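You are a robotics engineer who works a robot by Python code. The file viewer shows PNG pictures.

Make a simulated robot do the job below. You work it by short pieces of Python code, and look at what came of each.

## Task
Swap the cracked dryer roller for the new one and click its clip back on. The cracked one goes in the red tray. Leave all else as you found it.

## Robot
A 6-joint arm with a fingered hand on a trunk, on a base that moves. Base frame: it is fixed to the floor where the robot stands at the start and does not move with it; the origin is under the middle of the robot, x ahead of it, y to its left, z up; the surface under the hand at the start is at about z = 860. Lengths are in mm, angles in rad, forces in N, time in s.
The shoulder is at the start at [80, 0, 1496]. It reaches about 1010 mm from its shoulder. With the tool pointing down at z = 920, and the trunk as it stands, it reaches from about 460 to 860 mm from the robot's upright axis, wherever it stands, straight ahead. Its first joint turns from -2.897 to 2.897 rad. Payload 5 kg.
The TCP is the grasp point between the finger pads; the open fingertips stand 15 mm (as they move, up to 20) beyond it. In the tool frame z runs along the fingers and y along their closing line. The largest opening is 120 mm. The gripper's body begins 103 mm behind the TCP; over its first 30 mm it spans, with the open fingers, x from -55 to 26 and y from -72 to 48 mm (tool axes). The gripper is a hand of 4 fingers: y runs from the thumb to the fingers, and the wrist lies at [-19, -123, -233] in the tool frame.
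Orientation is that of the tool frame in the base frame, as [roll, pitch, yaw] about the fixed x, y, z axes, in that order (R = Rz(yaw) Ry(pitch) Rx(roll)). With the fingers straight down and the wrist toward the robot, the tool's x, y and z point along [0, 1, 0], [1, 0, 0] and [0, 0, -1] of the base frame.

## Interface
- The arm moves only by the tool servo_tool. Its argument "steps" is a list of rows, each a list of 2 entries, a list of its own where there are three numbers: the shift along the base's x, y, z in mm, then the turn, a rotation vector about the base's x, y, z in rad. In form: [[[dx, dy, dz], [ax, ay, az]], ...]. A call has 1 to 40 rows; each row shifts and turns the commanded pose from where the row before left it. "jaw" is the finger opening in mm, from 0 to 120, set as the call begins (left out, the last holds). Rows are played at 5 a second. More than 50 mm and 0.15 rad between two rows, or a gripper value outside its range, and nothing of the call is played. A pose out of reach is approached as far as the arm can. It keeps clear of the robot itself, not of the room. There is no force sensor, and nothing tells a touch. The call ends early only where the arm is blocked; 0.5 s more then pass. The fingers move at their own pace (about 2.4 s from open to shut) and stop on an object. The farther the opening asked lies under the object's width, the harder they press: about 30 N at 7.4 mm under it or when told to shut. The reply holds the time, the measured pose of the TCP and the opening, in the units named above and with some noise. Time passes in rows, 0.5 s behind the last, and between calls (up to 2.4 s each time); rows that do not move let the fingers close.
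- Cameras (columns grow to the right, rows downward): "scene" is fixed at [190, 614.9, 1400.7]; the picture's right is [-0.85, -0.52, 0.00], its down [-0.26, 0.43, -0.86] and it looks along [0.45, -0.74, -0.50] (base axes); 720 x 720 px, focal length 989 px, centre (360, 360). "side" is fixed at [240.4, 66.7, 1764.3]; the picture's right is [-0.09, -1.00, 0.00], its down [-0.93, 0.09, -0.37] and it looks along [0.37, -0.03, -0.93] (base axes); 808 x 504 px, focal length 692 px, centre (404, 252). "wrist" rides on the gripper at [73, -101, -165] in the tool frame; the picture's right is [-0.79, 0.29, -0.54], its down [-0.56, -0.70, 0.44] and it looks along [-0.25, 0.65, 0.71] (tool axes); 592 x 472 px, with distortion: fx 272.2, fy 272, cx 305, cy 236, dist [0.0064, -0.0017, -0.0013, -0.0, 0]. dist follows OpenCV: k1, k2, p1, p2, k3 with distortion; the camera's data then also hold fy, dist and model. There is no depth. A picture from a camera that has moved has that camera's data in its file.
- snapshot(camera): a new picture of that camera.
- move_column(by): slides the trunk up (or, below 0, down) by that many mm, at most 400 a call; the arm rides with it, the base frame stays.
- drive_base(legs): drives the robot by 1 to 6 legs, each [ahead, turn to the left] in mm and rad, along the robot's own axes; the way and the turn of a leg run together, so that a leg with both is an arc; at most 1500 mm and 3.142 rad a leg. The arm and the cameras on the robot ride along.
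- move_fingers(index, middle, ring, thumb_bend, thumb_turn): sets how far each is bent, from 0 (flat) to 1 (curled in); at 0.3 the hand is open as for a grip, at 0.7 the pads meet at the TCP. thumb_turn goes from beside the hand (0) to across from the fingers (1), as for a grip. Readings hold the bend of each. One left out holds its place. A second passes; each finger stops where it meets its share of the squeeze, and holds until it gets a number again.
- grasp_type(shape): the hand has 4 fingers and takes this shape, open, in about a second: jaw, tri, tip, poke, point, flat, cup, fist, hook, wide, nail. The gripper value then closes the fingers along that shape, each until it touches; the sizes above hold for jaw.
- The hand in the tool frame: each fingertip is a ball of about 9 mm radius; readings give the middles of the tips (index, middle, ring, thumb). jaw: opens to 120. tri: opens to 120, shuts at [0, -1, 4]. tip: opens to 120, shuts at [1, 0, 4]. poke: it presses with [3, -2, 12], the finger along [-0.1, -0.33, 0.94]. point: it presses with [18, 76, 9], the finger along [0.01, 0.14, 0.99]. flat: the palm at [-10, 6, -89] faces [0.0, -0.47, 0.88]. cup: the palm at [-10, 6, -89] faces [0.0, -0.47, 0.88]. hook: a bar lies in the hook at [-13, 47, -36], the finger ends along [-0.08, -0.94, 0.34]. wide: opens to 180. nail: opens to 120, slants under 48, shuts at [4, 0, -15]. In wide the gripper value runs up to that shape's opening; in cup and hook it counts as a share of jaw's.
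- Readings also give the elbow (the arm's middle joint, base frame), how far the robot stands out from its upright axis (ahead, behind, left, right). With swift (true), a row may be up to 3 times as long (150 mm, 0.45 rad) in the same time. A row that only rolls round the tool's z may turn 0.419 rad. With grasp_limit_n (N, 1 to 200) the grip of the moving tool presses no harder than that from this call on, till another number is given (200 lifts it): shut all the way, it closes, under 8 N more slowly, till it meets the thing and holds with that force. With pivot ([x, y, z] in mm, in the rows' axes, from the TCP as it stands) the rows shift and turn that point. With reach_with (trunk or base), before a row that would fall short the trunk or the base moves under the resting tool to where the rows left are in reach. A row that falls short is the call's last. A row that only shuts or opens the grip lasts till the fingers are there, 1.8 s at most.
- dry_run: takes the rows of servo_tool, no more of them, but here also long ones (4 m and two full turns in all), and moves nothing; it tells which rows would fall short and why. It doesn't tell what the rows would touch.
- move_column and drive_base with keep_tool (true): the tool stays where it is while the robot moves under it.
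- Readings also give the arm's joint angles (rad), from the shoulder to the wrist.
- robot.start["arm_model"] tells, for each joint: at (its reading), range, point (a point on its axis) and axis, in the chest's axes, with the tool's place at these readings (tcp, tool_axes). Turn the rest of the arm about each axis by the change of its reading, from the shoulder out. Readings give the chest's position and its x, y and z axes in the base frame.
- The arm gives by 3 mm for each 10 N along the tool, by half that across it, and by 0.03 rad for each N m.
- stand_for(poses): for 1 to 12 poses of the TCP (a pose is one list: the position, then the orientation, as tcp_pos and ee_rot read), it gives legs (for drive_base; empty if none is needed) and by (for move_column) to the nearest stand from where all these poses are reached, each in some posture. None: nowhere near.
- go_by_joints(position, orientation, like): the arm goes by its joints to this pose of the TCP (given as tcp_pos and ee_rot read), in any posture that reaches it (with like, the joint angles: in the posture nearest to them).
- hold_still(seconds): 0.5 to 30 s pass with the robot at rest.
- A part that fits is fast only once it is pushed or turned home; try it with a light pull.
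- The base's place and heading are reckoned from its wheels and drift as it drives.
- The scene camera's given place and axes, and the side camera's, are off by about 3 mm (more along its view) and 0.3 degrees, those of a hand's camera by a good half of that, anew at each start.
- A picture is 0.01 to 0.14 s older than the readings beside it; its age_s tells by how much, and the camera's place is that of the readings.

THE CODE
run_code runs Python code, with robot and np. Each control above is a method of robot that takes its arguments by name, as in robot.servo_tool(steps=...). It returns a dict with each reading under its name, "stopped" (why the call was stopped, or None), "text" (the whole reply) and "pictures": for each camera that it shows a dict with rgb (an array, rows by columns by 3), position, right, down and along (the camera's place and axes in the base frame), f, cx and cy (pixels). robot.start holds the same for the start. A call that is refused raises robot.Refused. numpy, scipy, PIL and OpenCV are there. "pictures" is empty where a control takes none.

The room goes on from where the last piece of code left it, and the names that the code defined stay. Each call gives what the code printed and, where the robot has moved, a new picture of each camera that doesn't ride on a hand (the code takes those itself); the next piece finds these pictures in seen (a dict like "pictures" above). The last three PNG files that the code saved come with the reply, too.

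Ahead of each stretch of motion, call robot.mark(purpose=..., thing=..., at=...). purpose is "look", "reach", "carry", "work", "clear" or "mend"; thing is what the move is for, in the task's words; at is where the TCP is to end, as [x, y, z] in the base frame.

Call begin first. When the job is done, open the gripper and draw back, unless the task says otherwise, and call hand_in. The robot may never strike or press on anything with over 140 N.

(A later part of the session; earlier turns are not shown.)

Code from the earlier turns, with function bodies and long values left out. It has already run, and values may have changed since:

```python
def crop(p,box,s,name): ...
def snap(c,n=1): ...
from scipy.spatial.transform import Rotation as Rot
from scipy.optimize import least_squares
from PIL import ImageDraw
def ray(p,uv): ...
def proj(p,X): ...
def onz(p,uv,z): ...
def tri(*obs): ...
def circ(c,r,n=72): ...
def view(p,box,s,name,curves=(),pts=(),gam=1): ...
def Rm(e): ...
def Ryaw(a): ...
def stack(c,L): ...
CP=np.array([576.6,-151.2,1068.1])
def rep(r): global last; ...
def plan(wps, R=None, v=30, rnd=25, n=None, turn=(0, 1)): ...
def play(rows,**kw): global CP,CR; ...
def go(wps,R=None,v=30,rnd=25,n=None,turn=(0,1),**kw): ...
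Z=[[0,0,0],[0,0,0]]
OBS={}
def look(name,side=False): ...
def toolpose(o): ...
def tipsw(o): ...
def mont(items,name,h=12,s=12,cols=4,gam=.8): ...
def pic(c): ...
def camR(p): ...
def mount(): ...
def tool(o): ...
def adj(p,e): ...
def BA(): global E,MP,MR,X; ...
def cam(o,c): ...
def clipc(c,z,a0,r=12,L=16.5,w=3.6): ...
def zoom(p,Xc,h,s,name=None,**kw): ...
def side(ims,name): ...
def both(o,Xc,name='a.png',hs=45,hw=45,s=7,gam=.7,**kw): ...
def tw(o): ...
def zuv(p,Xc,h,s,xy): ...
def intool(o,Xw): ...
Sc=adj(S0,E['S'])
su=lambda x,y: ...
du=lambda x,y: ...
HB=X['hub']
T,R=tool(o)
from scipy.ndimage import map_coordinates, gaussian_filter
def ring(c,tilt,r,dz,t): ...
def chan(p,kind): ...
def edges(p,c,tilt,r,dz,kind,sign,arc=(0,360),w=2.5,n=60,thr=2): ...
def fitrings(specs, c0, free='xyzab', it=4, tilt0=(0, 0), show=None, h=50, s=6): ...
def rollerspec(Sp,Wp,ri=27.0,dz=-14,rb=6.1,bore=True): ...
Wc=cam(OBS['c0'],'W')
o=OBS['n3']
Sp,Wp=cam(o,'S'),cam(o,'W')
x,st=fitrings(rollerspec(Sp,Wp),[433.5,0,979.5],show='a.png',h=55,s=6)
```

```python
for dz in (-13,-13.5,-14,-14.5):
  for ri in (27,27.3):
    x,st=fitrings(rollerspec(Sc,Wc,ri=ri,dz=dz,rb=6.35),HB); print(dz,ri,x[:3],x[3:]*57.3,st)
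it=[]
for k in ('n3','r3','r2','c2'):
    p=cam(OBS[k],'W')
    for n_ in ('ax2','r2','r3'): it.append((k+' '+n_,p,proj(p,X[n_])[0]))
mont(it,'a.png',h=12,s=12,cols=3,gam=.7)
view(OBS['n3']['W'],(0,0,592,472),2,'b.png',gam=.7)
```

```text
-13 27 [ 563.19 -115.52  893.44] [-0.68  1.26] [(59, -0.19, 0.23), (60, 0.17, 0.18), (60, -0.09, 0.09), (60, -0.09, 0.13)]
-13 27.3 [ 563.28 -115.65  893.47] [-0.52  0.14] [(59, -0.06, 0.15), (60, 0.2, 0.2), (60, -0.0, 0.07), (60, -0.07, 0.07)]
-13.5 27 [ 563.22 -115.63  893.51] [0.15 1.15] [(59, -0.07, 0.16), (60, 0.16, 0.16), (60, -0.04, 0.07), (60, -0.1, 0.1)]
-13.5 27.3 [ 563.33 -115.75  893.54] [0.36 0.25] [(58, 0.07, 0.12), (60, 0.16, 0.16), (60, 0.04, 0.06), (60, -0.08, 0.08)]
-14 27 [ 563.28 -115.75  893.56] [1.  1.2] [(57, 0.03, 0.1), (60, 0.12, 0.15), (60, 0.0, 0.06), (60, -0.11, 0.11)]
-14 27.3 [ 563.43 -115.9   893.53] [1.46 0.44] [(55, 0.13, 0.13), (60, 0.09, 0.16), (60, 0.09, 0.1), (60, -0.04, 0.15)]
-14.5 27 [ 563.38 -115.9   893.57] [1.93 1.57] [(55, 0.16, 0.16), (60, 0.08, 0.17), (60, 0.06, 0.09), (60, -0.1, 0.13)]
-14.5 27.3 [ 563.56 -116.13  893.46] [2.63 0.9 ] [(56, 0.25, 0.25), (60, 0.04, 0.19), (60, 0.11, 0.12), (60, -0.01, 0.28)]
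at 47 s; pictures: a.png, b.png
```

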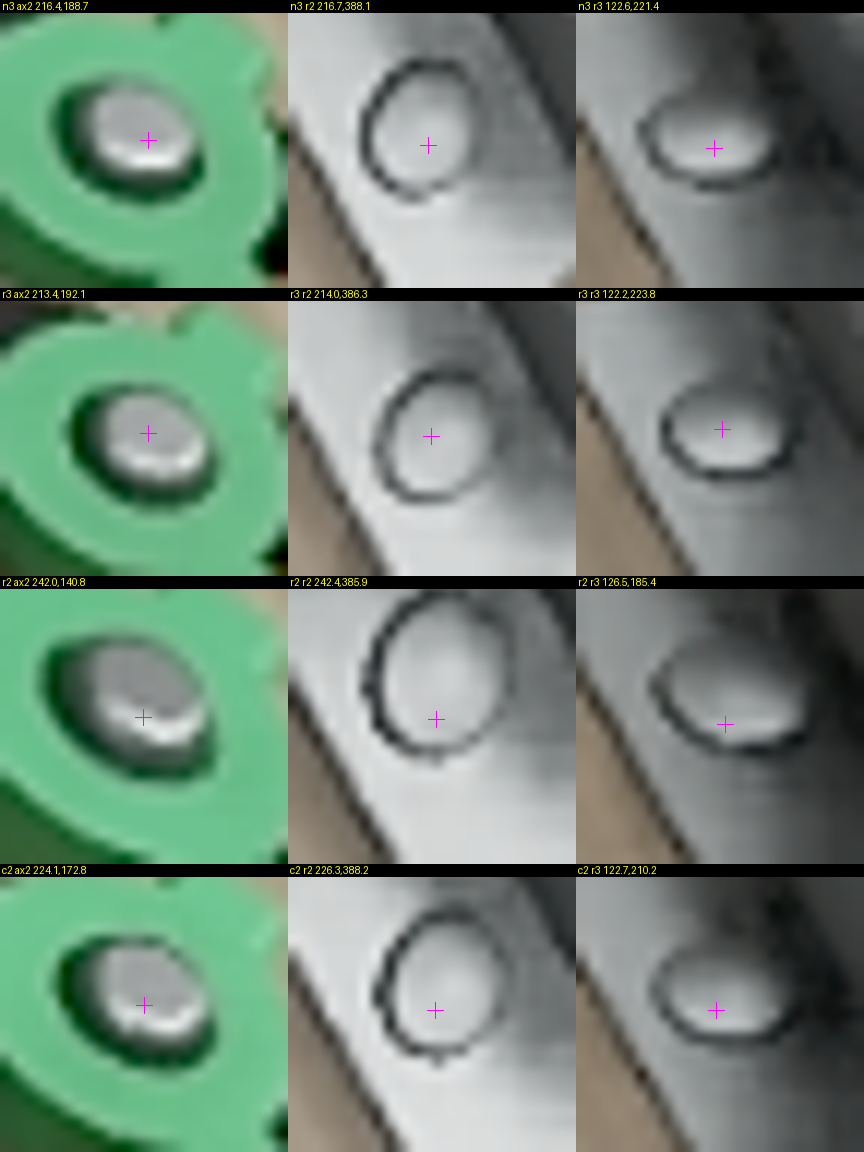

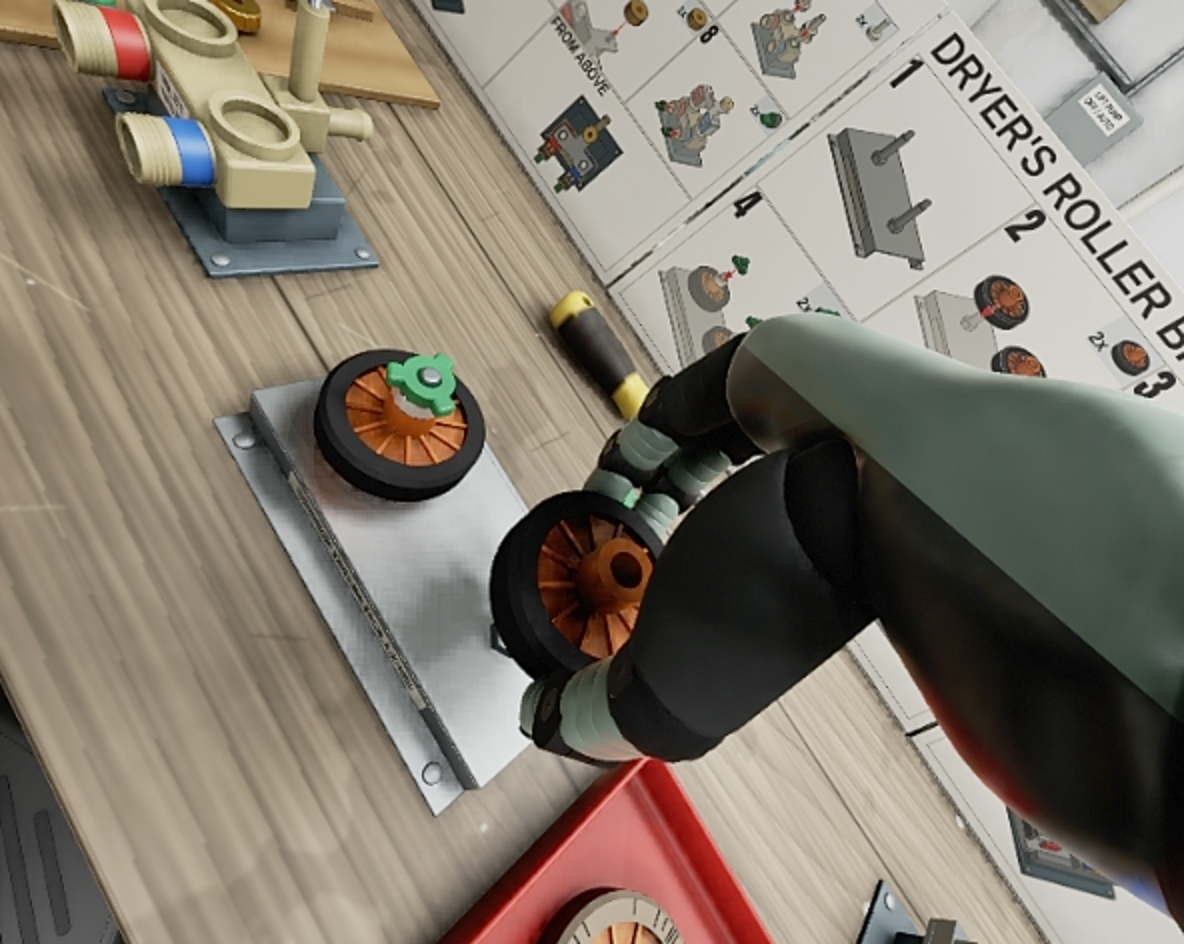

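```python
Wref=cam(OBS['c1'],'W')
def grid(c,h,n=21):
    g=np.linspace(-h,h,n); a,b=np.meshgrid(g,g); m=(a*a+b*b<=h*h).ravel()
    return (np.c_[a.ravel(),b.ravel(),0*a.ravel()]+c)[m]
PATCH=[grid([*X['ax2'][:2],937.9],9.5),grid(X['r2'],8),grid(X['r3'],8)]
def samp(I,p,G):
    q=proj(p,G); v=map_coordinates(I,[q[:,1]-.5,q[:,0]-.5],order=1); v=v-v.mean(); return v/np.linalg.norm(v)
def gray(p,s): return gaussian_filter(p['rgb'].astype(float).mean(2),s)
def regW(o,use=(0,1,2),verbose=True):
    p=cam(o,'W'); e=np.zeros(6)
    for s in (1.5,.7):
        I0,I1=gray(Wref,s),gray(p,s); ref=[samp(I0,Wref,PATCH[i]) for i in use]
        def res(e):
            q=adj(p,e); return np.r_[np.concatenate([samp(I1,q,PATCH[i])-r for i,r in zip(use,ref)])/.1,e[:3]/1.5,e[3:]/.002]
        so=least_squares(res,e,x_scale=[1,1,1,.003,.003,.003],diff_step=None); e=so.x
    q=adj(p,e); ncc=[float(samp(I1,q,PATCH[i])@r) for i,r in zip(use,ref)]
    R=camR(q)@Rot.from_rotvec(E['W'][3:]).as_matrix().T; pos=q['position']-R@E['W'][:3]; Rt=R@MR.T; Tt=pos-Rt@MP
    if verbose: print('reg',e[:3],e[3:]*1000,np.round(ncc,2),'tcp',Tt,'tcp-cmd',Tt-o['CP'])
    o['Wr']=q; o['Tr']=(Tt,Rt); return q
for k in ('c2','c5','c6','r1','r2','r3','n3'): print(k,end=' '); regW(OBS[k])
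o=OBS['n3']; Sp,Wp=cam(o,'S'),o['Wr']
RS=dict(ri=27.3,dz=-13.35,rb=6.35)
x,st=fitrings(rollerspec(Sp,Wp,**RS),[433.5,0,982],show='a.png',h=55,s=6); print(x,x[3:]*57.3,st)
print('bottom of bore',ring(x[:3],x[3:],0,-33.7,np.zeros(1)))
o=OBS['r3']; Sp,Wp=cam(o,'S'),o['Wr']
x3,st=fitrings(rollerspec(Sp,Wp,bore=False,**RS),[435,0,988],free='xyz',show='b.png',h=55,s=6); print('old',x3,st)
```

```text
c2 reg [-0.48  1.15 -0.46] [-0.89  0.41  0.56] [0.97 0.99 0.98] tcp [434.53   0.65 938.37] tcp-cmd [-1.47  0.25 -1.13]
c5 reg [ 0.95  0.43 -0.27] [-0.34  1.07 -0.66] [0.97 0.99 0.98] tcp [434.57  -0.42 938.87] tcp-cmd [-1.13 -0.32 -0.83]
c6 reg [-0.24  0.98 -0.84] [-0.71  0.51 -0.07] [0.97 0.99 0.98] tcp [434.3   -0.82 944.54] tcp-cmd [-1.4  -0.72 -0.66]
r1 reg [-0.03  1.73 -1.1 ] [-0.73  0.43 -0.49] [0.9  0.98 0.99] tcp [434.62  -0.36 903.04] tcp-cmd [-0.78 -0.36 -0.96]
r2 reg [-0.07  1.78 -1.03] [-0.63  0.35 -0.63] [0.91 0.97 0.98] tcp [434.63  -0.2  903.13] tcp-cmd [-0.77 -0.2  -0.87]
r3 reg [-0.62 -0.02  0.2 ] [ 0.07  0.08 -0.1 ] [0.99 0.99 0.99] tcp [434.28   0.   969.06] tcp-cmd [-1.12  0.   -0.94]
n3 reg [ 0.44  0.86 -0.24] [-0.67  0.26  0.46] [0.99 0.99 0.99] tcp [434.85   0.07 961.93] tcp-cmd [-0.55  0.07 -0.07]
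[432.9    0.56 981.6    0.01  -0.01] [ 0.58 -0.33] [(56, 0.06, 0.14), (60, -0.05, 0.09), (51, 0.12, 0.14), (60, -0.06, 0.22)]
bottom of bore [[433.09   0.9  947.9 ]]
old [434.23   0.72 988.66   0.     0.  ] [(34, 0.1, 0.27), (37, 0.02, 0.2)]
at 47 s; pictures: a.png, b.png
```

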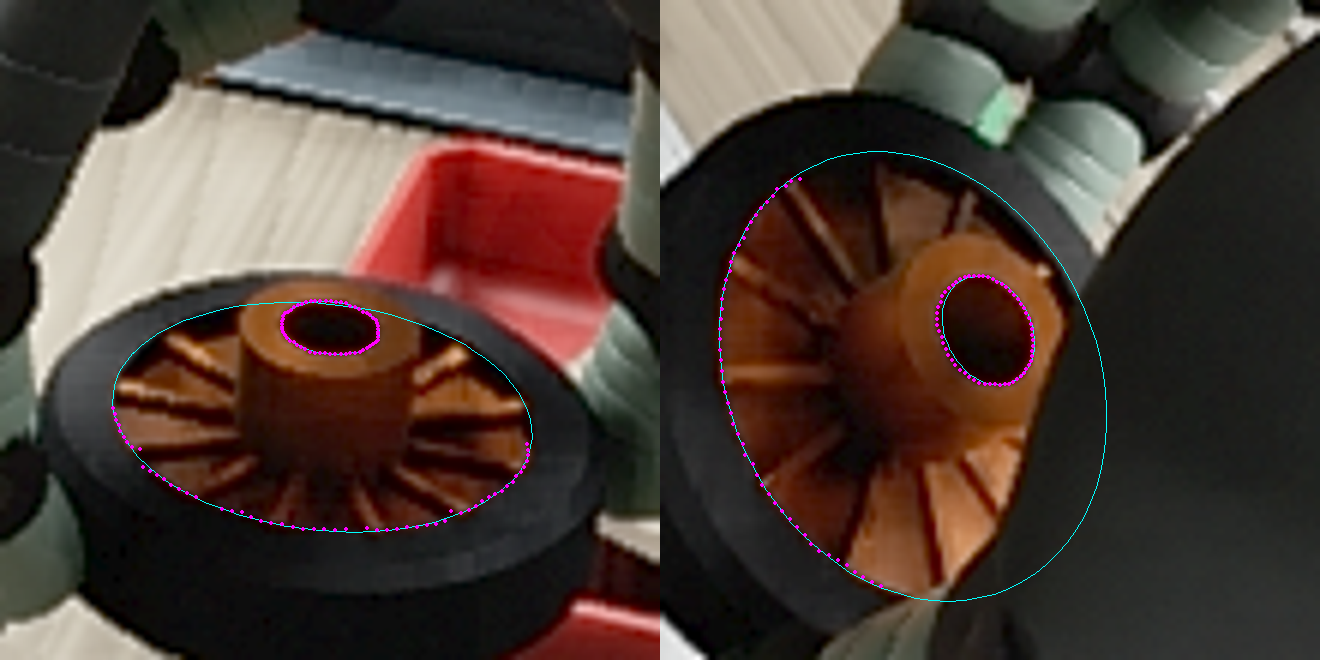

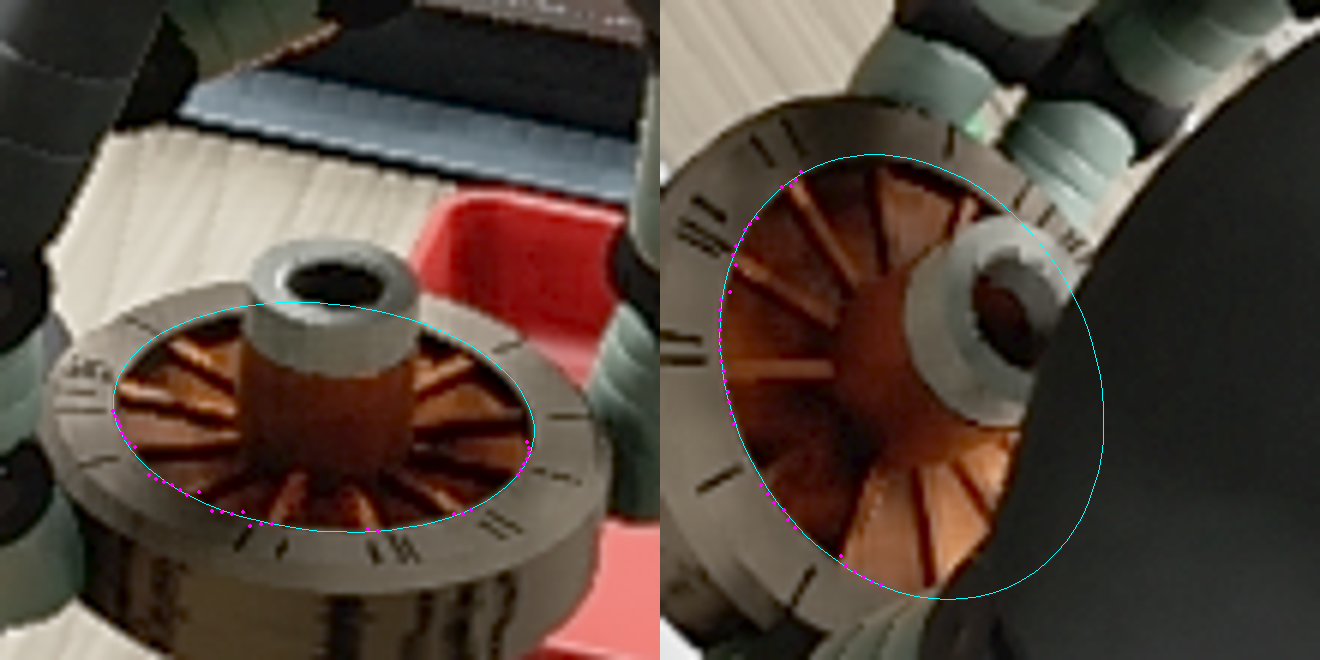

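```python
play([[[1.2,-0.2,-1.5],[0,0,0]],[[0.6,-0.1,-2.5],[0,0,0]]]+[[[0,0,-3],[0,0,0]]]*7)
o=look('n4'); Sp,Wp=cam(o,'S'),regW(o)
x,st=fitrings(rollerspec(Sp,Wp,**RS),[434.8,0.4,956.6],show='a.png',h=55,s=6); print(x,x[3:]*57.3,st)
```

```text
t 48.7 tcp [438.1, -0.0, 937.3] rot [3.141, 0.0, 2.256] w 65.9 stopped None | cmd [437.2  -0.3 937. ]
  tips [[10.9, 39.9, 4.5], [-12.0, 38.9, 3.9], [-33.5, -4.5, -77.1], [1.5, -46.5, 4.3]] bend [0.49, 0.5, 1.0, 0.47, 0.99]
  q [0.326, -0.201, 0.0, 2.124, 0.536, -1.548, -0.92] chest [0.5, -0.5, 1495.7]
reg [-0.71  1.37 -0.6 ] [-0.91  0.09  0.18] [0.98 0.99 0.98] tcp [436.21   0.07 937.44] tcp-cmd [-0.99  0.37  0.44]
[434.16   0.92 957.04   0.    -0.02] [ 0.04 -0.96] [(59, 0.09, 0.18), (60, -0.03, 0.11), (52, 0.21, 0.21), (60, -0.1, 0.24)]
at 49 s; pictures: scene, side, a.png
```

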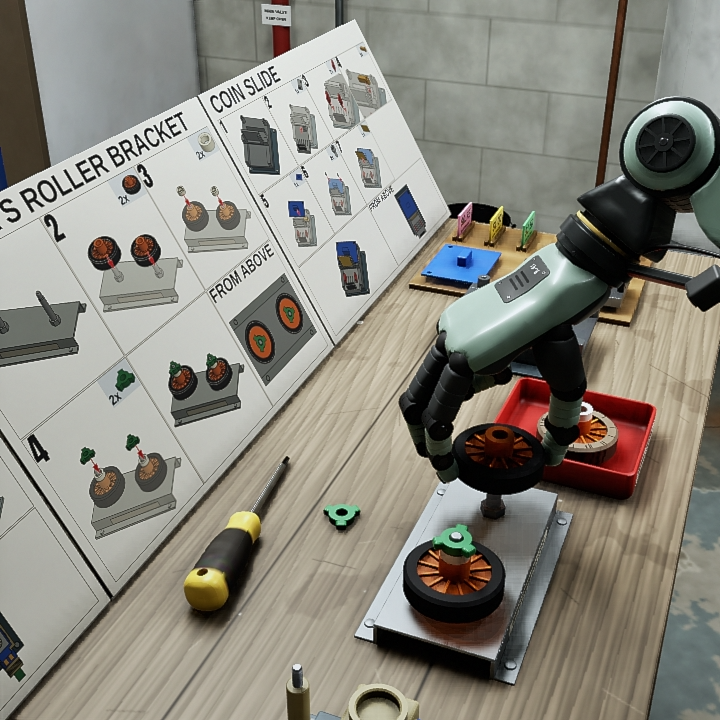

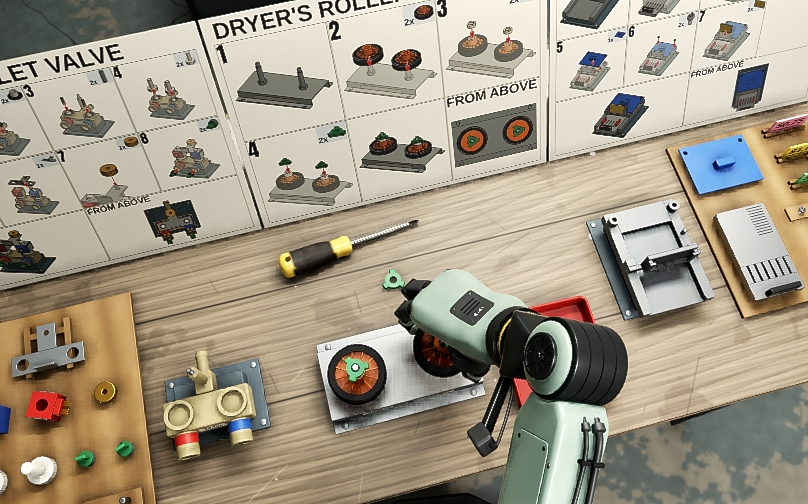

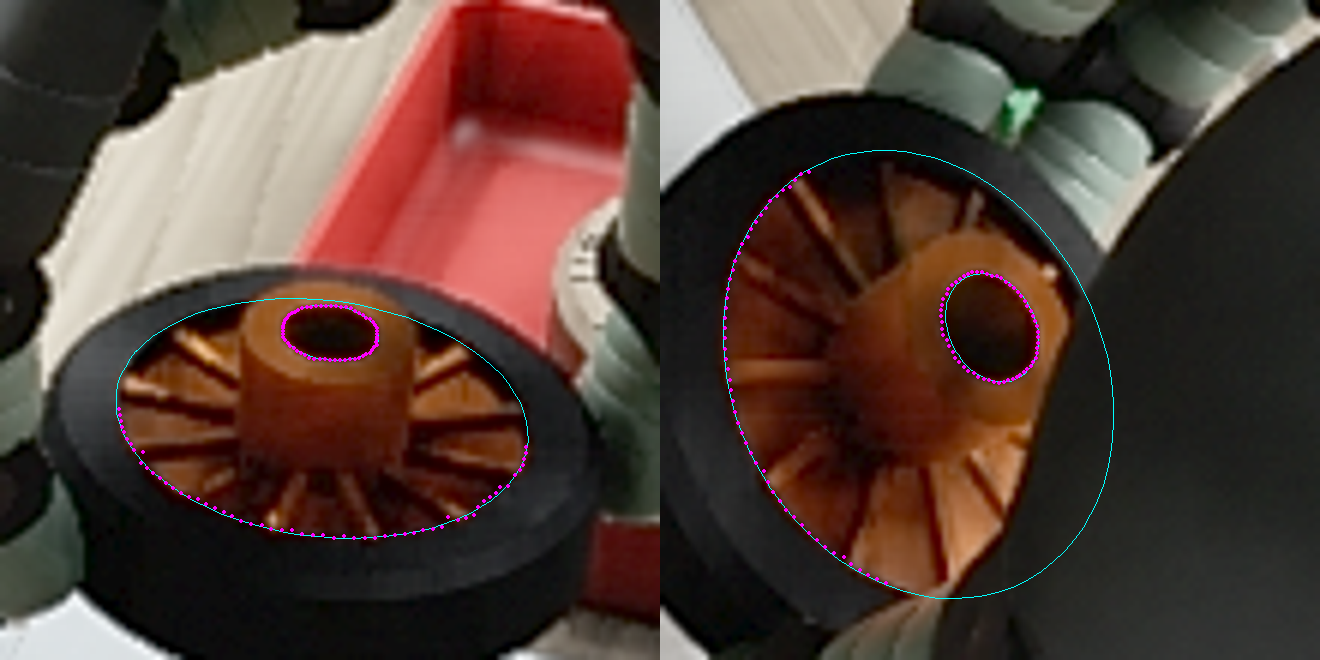

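```python
go([[CP[0]+.4,CP[1]-.3,900.6]],v=7)
o=look('n5'); Sp,Wp=cam(o,'S'),regW(o)
x,st=fitrings(rollerspec(Sp,Wp,**RS),[434.8,0.4,921.6],show='a.png',h=55,s=6); print(x,x[3:]*57.3,st)
o=OBS['r1']; print('old on its seat',fitrings(rollerspec(cam(o,'S'),o['Wr'],bore=False,**RS),[435,0.5,921.6],free='xyz'))
print('good one',fitrings(rollerspec(Sc,Wref,bore=False,**RS),[*X['ax2'][:2],921.6],free='xyz'))
```

```text
t 50.4 tcp [436.7, 0.9, 902.5] rot [3.141, 0.0, 2.256] w 65.4 stopped None | cmd [437.6  -0.6 900.6]
  tips [[12.7, 39.2, 5.3], [-12.0, 38.9, 3.9], [-33.5, -4.5, -77.1], [0.2, -46.5, 3.9]] bend [0.49, 0.5, 1.0, 0.47, 1.0]
  q [0.326, -0.216, 0.0, 2.035, 0.539, -1.456, -0.974] chest [0.1, -0.4, 1495.8]
reg [-0.94  2.18  0.32] [-1.22  0.63  0.8 ] [0.9  0.97 0.98] tcp [436.26  -0.11 902.46] tcp-cmd [-1.34  0.49  1.86]
[434.7   -0.12 921.86  -0.01   0.03] [-0.55  1.77] [(58, -0.05, 0.21), (38, -0.59, 0.69), (60, 0.15, 0.25), (38, 0.1, 0.42)]
old on its seat (array([434.96,   0.72, 922.34,   0.  ,   0.  ]), [(48, 0.05, 0.18), (50, 0.04, 0.29)])
good one (array([417.4 , 109.2 , 921.36,   0.  ,   0.  ]), [(58, -0.04, 0.17), (53, 0.36, 0.46)])
at 50 s; pictures: scene, side, a.png
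```

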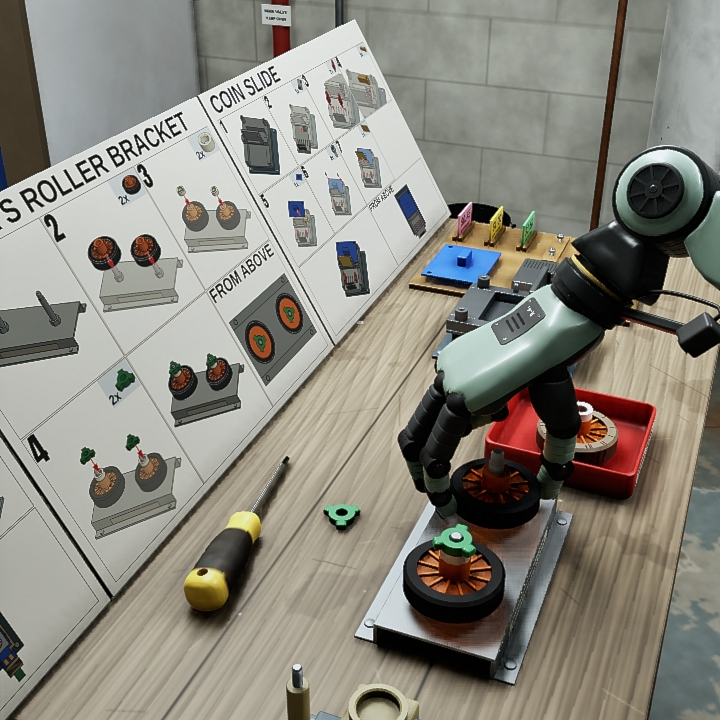

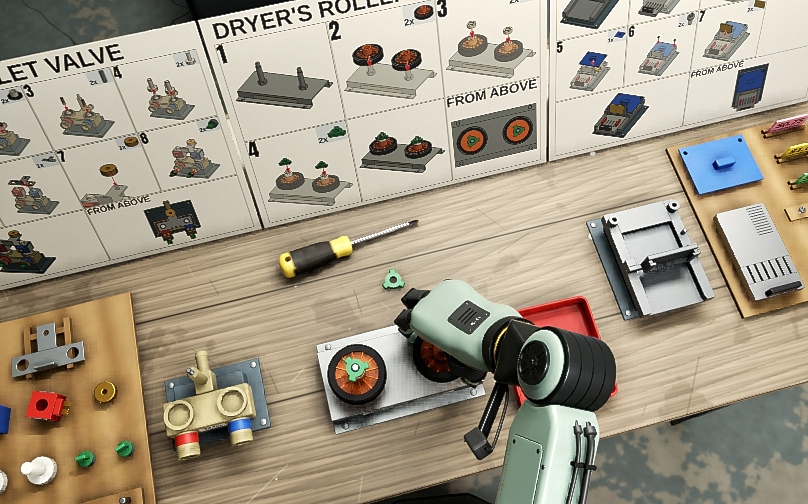

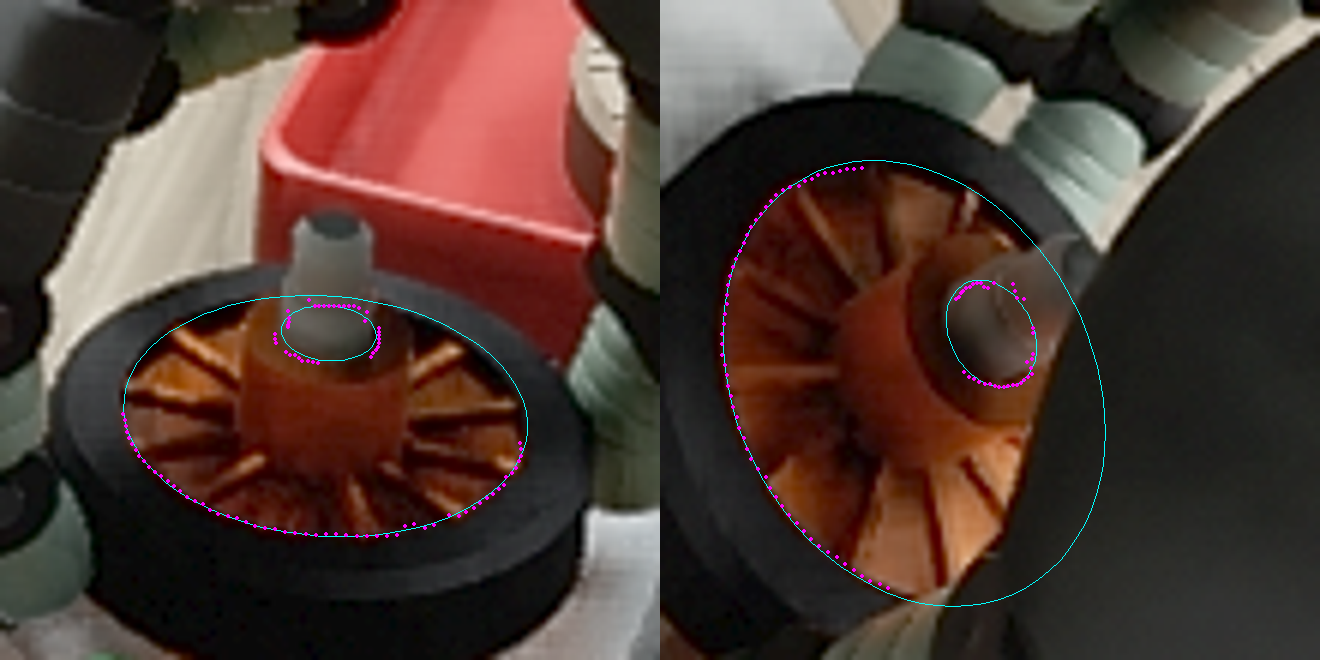

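```python
o=OBS['n1']; Sp,Dp=cam(o,'S'),cam(o,'D')
print(tri((Sp,(580,407.5)),(Dp,(560,355))))
side([view(Sp,(555,390,605,440),12,None,gam=1),view(Dp,(540,335,580,375),15,None)],'a.png')
o=OBS['n3']; 
```

```text
(array([ 416.76, -147.74,  906.6 ]), [0.6, 0.6])
at 50 s; pictures: a.png
```

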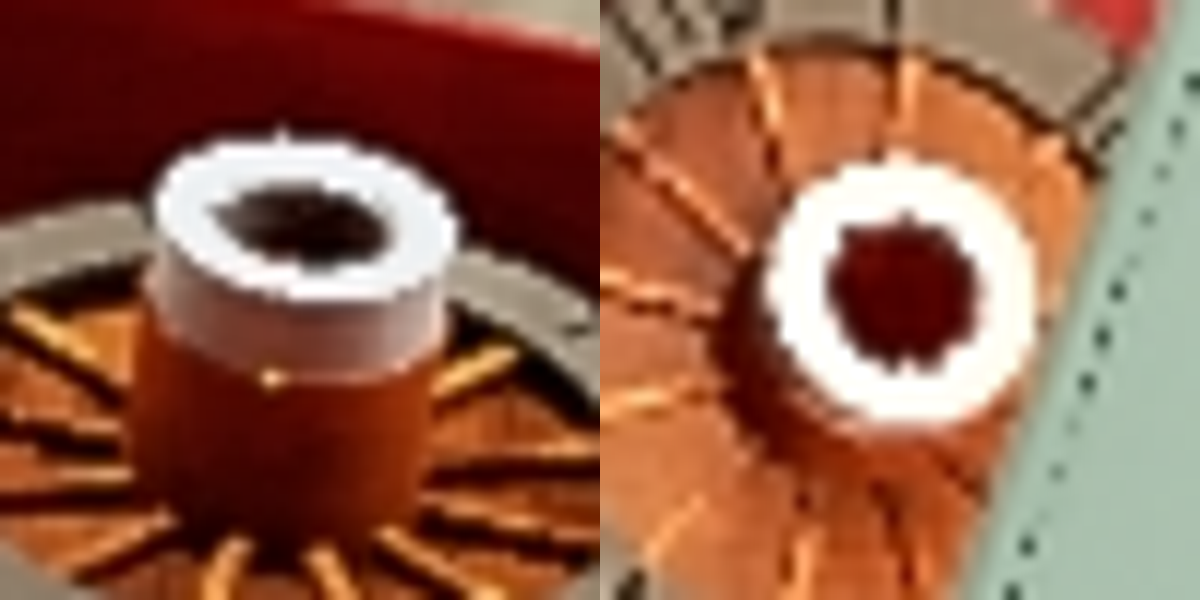

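```python
SP,e=tri((Sp,(580.6,408.25)),(Dp,(560.2,354.4))); print(SP,e)
robot.mark(purpose='clear',thing='new roller',at=[437,0,950])
play([[[0,0,1.2],[0,0,0]],Z]+plan([[437,-0.5,950]],v=18)[:],jaw=88)
robot.mark(purpose='reach',thing='spacer',at=[SP[0],SP[1],907])
go([[436,-8,966],[SP[0]+.8,SP[1],966],[SP[0]+.8,SP[1],907.8]],v=26,rnd=30,jaw=42)
o=look('s1'); T,R=tool(o); print(T); print(tw(o))
both(o,SP-[0,0,4],hs=45,hw=45,gam=.7,s=7,pts=tw(o)[[0,1,3]],curves=[circ(SP,11.5)])
```

```text
[ 417.03 -148.5   905.53] [0.08, 0.08]
t 52.2 tcp [436.9, -1.3, 951.7] rot [-3.14, 0.0, 2.256] w 89.6 stopped None | cmd [437.   -0.5 951.2]
  tips [[10.8, 52.9, 5.4], [-11.6, 52.9, 4.6], [-32.6, -7.5, -66.6], [-0.3, -55.0, 4.1]] bend [0.4, 0.41, 0.95, 0.4, 0.99]
  q [0.328, -0.19, 0.0, 2.157, 0.534, -1.585, -0.897] chest [0.2, -0.8, 1495.7]
t 55.1 tcp [419.0, -148.7, 906.6] rot [-3.14, -0.002, 2.256] w 42.4 stopped None | cmd [ 417.83 -148.5   907.8 ]
  tips [[10.5, 30.2, 4.7], [-10.7, 30.1, 5.2], [-33.1, -8.8, -64.5], [-0.4, -30.9, 3.3]] bend [0.56, 0.56, 0.95, 0.56, 1.0]
  q [0.757, -0.061, 0.0, 1.901, 0.646, -1.709, -1.306] chest [0.3, -0.9, 1495.7]
[ 418.14 -148.26  905.86]
[[ 434.87 -121.01  901.14]
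 [ 448.21 -137.49  900.61]
 [ 432.39 -179.5   970.31]
 [ 394.46 -168.12  902.59]]
at 55 s; pictures: scene, side, a.png
```

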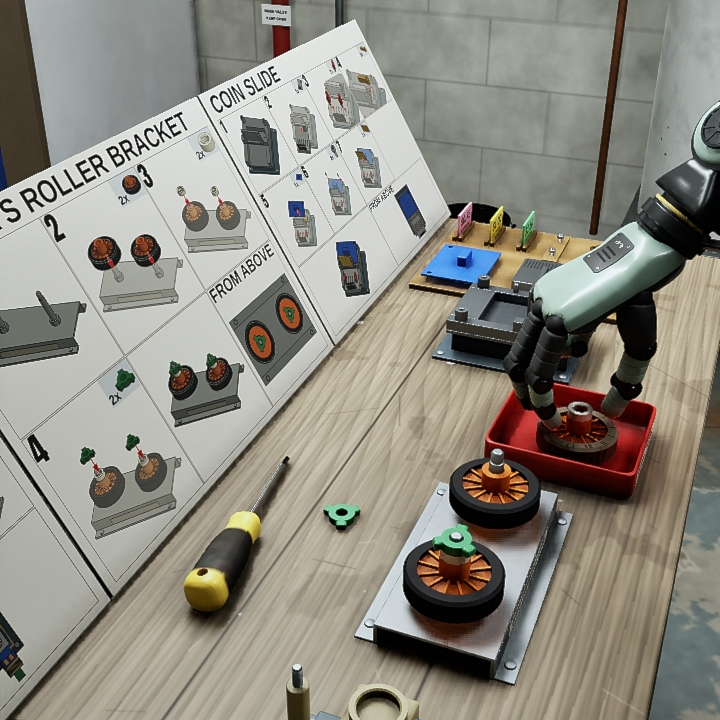

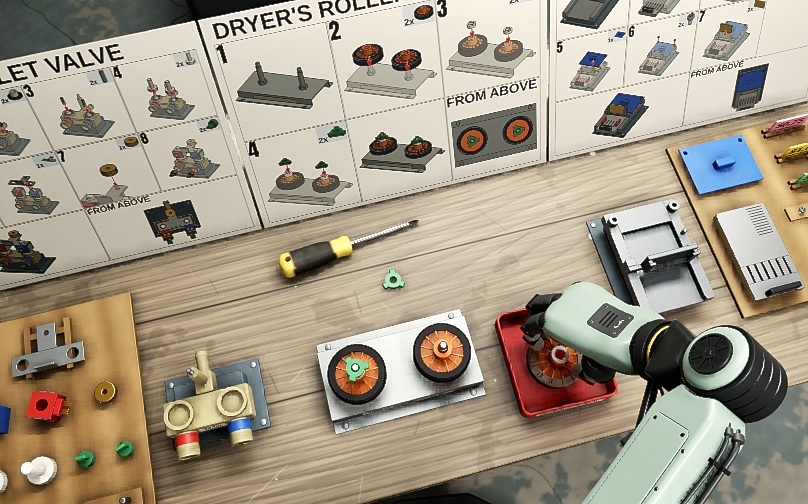

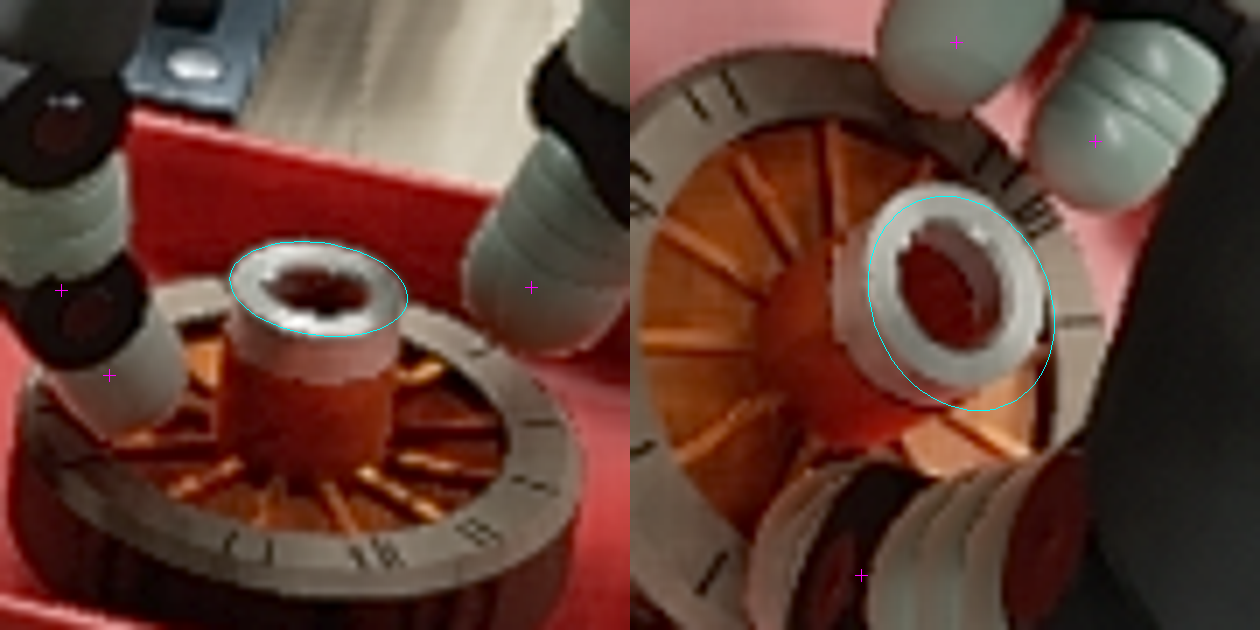

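```python
Wp=cam(o,'W'); uv=zuv(Wp,SP-[0,0,4],45,7,(953-630,284))
for dz in (0.3,1.5,2.5):
    Xw=onz(Wp,uv,T[2]-dz); print(dz,intool(o,Xw))
# hand against the scene camera: fingertip outlines
for k in ('s1','c2'):
    oo=OBS[k]; Tc=oo['CP']+[-1,0,-.8]; tp=Tc+np.array(oo['r']['fingertips'])@oo['CR'].T
    def ball(c,p,r): 
        d=c-p['position']; d/=np.linalg.norm(d); a=np.cross(d,[0,0,1]); a/=np.linalg.norm(a); b=np.cross(d,a); t=np.linspace(0,6.29,50)
        return c+r*(np.cos(t)[:,None]*a+np.sin(t)[:,None]*b)
    zoom(cam(oo,'S'),Tc-[0,0,4],55,10,k+'.png',gam=.7,curves=[ball(tp[j],Sc,9.3 if j<3 else 10) for j in (0,1,3)])
```

```text
0.3 [ 2.36 -0.01  0.3 ]
1.5 [1.86 0.72 1.5 ]
2.5 [1.43 1.34 2.5 ]
at 55 s; pictures: s1.png, c2.png
```

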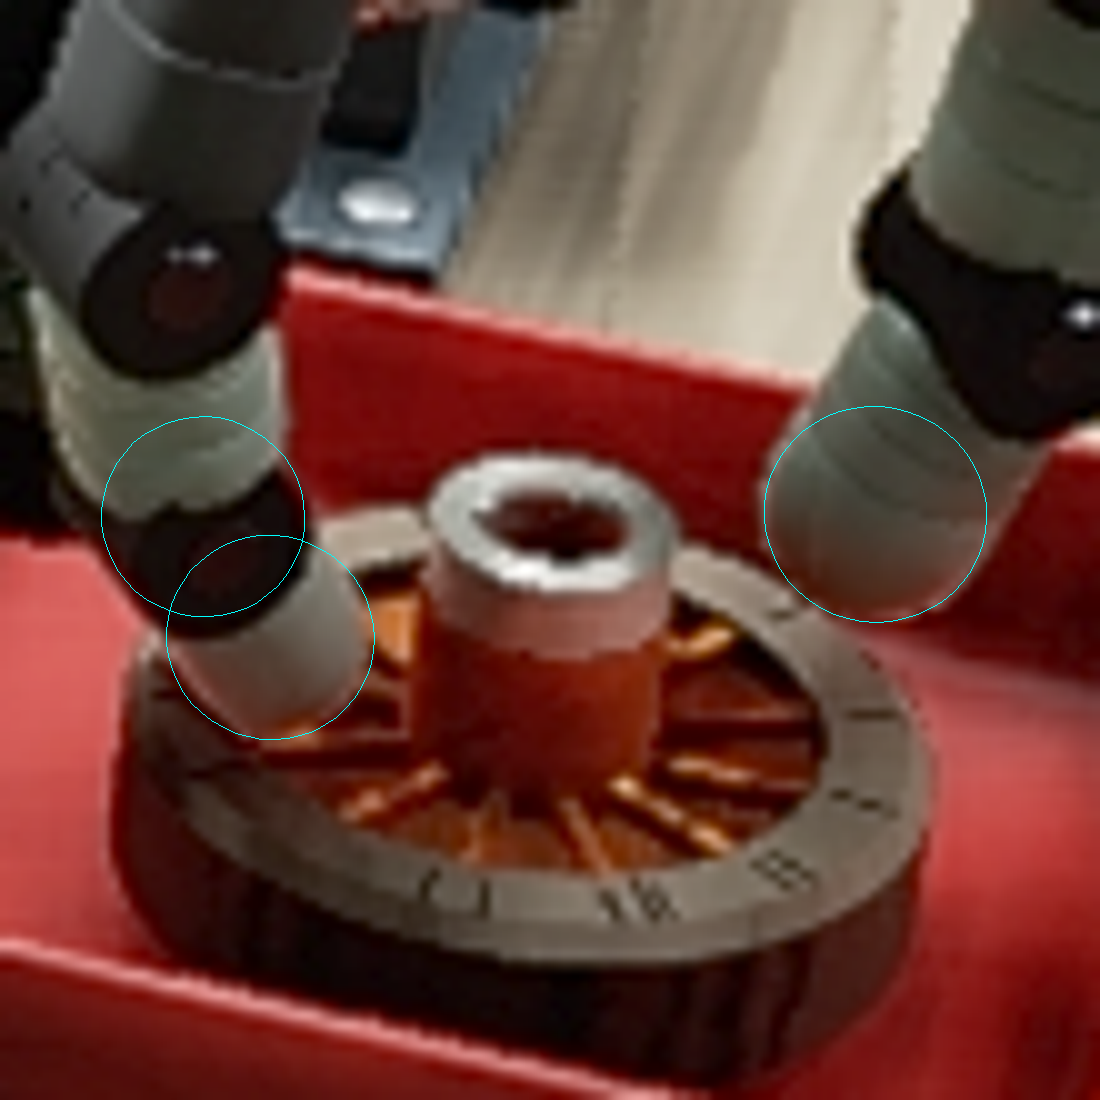

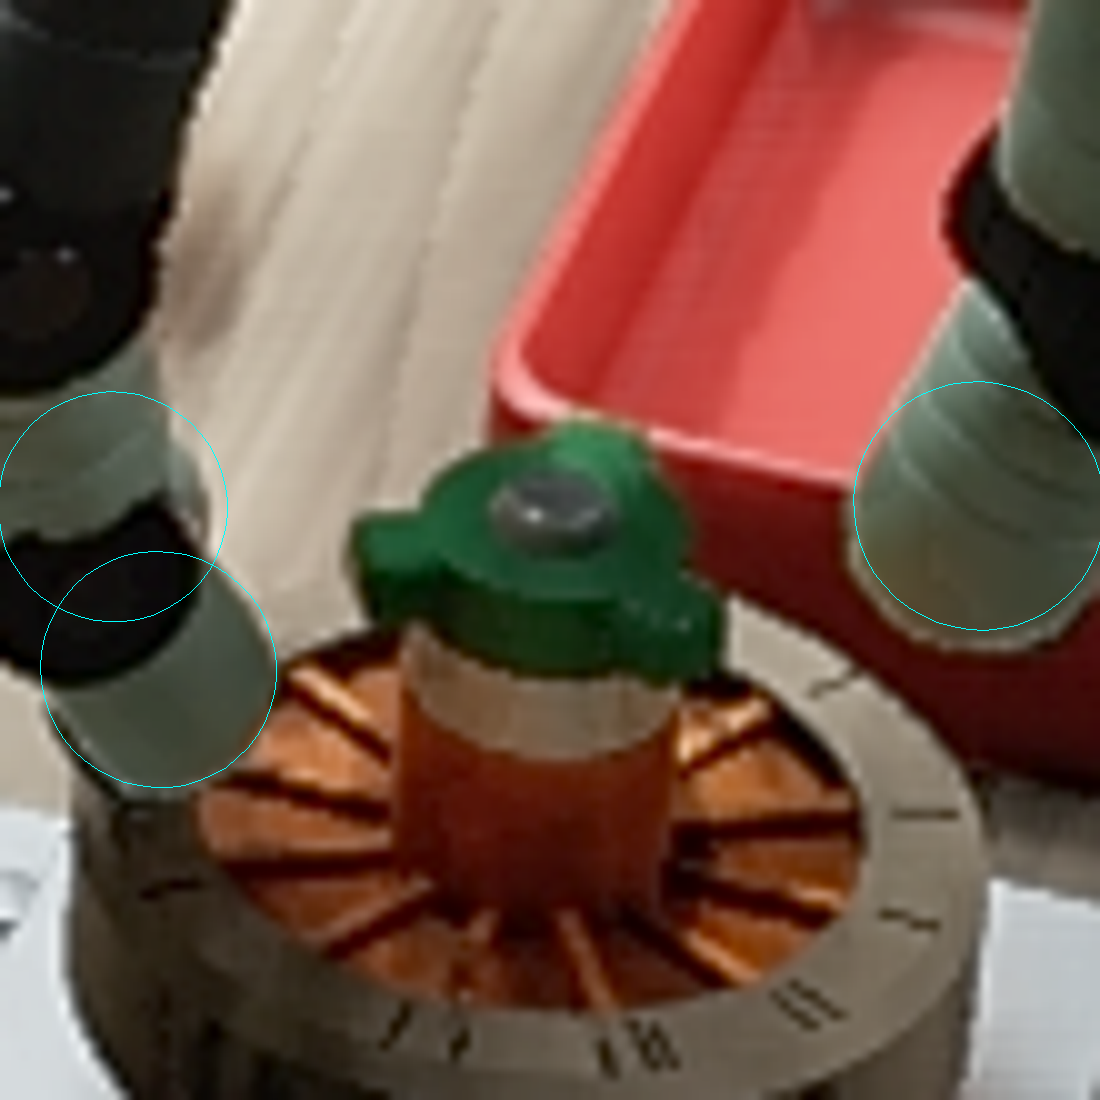

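```python
play([[[-1.7,0.9,0.2],[0,0,0]],Z,Z,Z,Z],jaw=0,grasp_limit_n=5)
o=look('s2'); T,R=tool(o); print(T)
both(o,SP-[0,0,4],hs=35,hw=35,gam=.7,s=7,pts=tw(o)[[0,1,3]])
```

```text
t 56.5 tcp [416.8, -147.0, 907.9] rot [-3.14, 0.0, 2.256] w 14.0 stopped None | cmd [ 416.13 -147.6   908.  ]
  tips [[12.4, 14.3, 5.4], [-10.5, 14.8, 4.3], [-33.1, -8.8, -64.5], [1.0, -18.8, 4.2]] bend [0.65, 0.66, 0.95, 0.65, 1.0]
  q [0.757, -0.066, 0.0, 1.909, 0.646, -1.712, -1.304] chest [0.3, -0.8, 1495.7]
[ 415.99 -146.85  908.3 ]
at 56 s; pictures: scene, side, a.png
```

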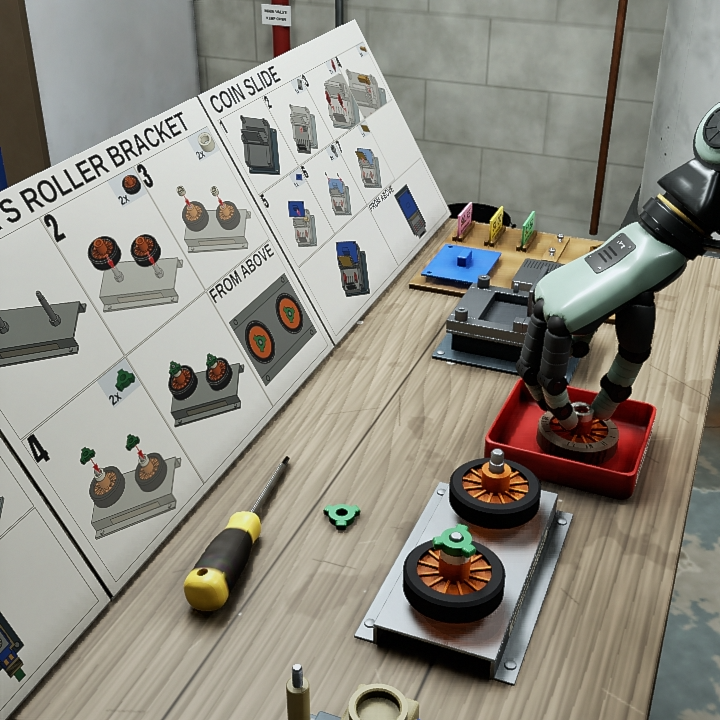

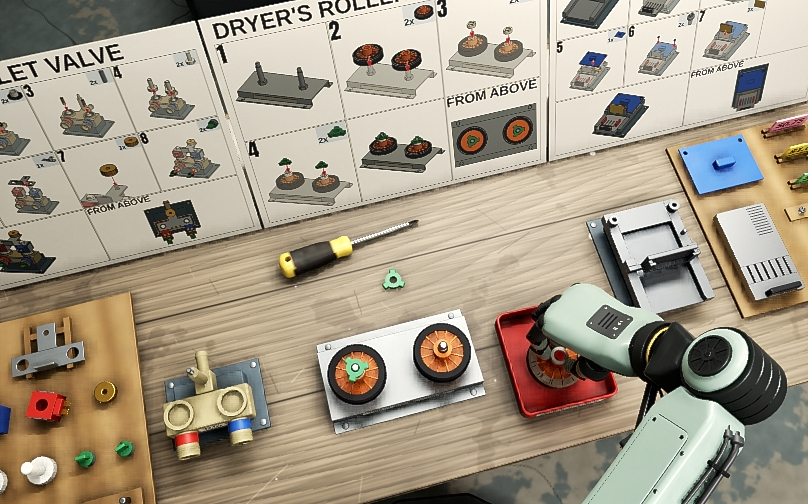

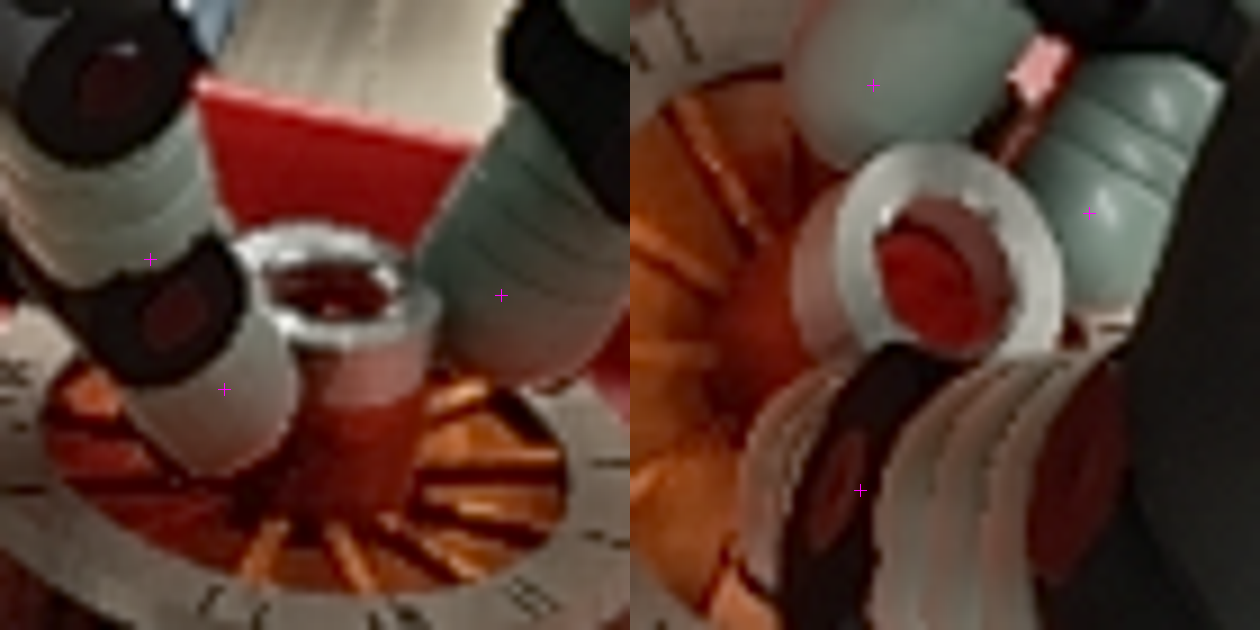

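```python
robot.mark(purpose='carry',thing='spacer, onto the axle',at=[436,0.5,932])
play([Z]+plan([[CP[0],CP[1],970],[436.3,0.8,970],[436.3,0.8,955]],v=22,rnd=35))
o=look('s3',True); Sp,Wp=cam(o,'S'),regW(o); T,R=o['Tr']
both(o,T-[0,0,8],hs=35,hw=35,gam=.7,s=7,pts=tw(o)[[0,1,3]])
```

```text
t 60.2 tcp [436.4, 2.0, 953.7] rot [-3.14, 0.0, 2.256] w 12.8 stopped None | cmd [436.3   0.8 955. ]
  tips [[11.4, 15.6, 4.3], [-11.6, 14.5, 5.1], [-32.7, -5.9, -76.2], [0.6, -17.6, 3.7]] bend [0.66, 0.67, 1.0, 0.65, 1.0]
  q [0.321, -0.19, 0.0, 2.169, 0.532, -1.593, -0.887] chest [0.2, -0.7, 1495.7]
reg [-0.43  0.4  -1.33] [-0.96  0.24  1.26] [0.98 0.99 0.98] tcp [435.39   1.38 954.4 ] tcp-cmd [-0.91  0.58 -0.6 ]
at 60 s; pictures: scene, side, a.png
```

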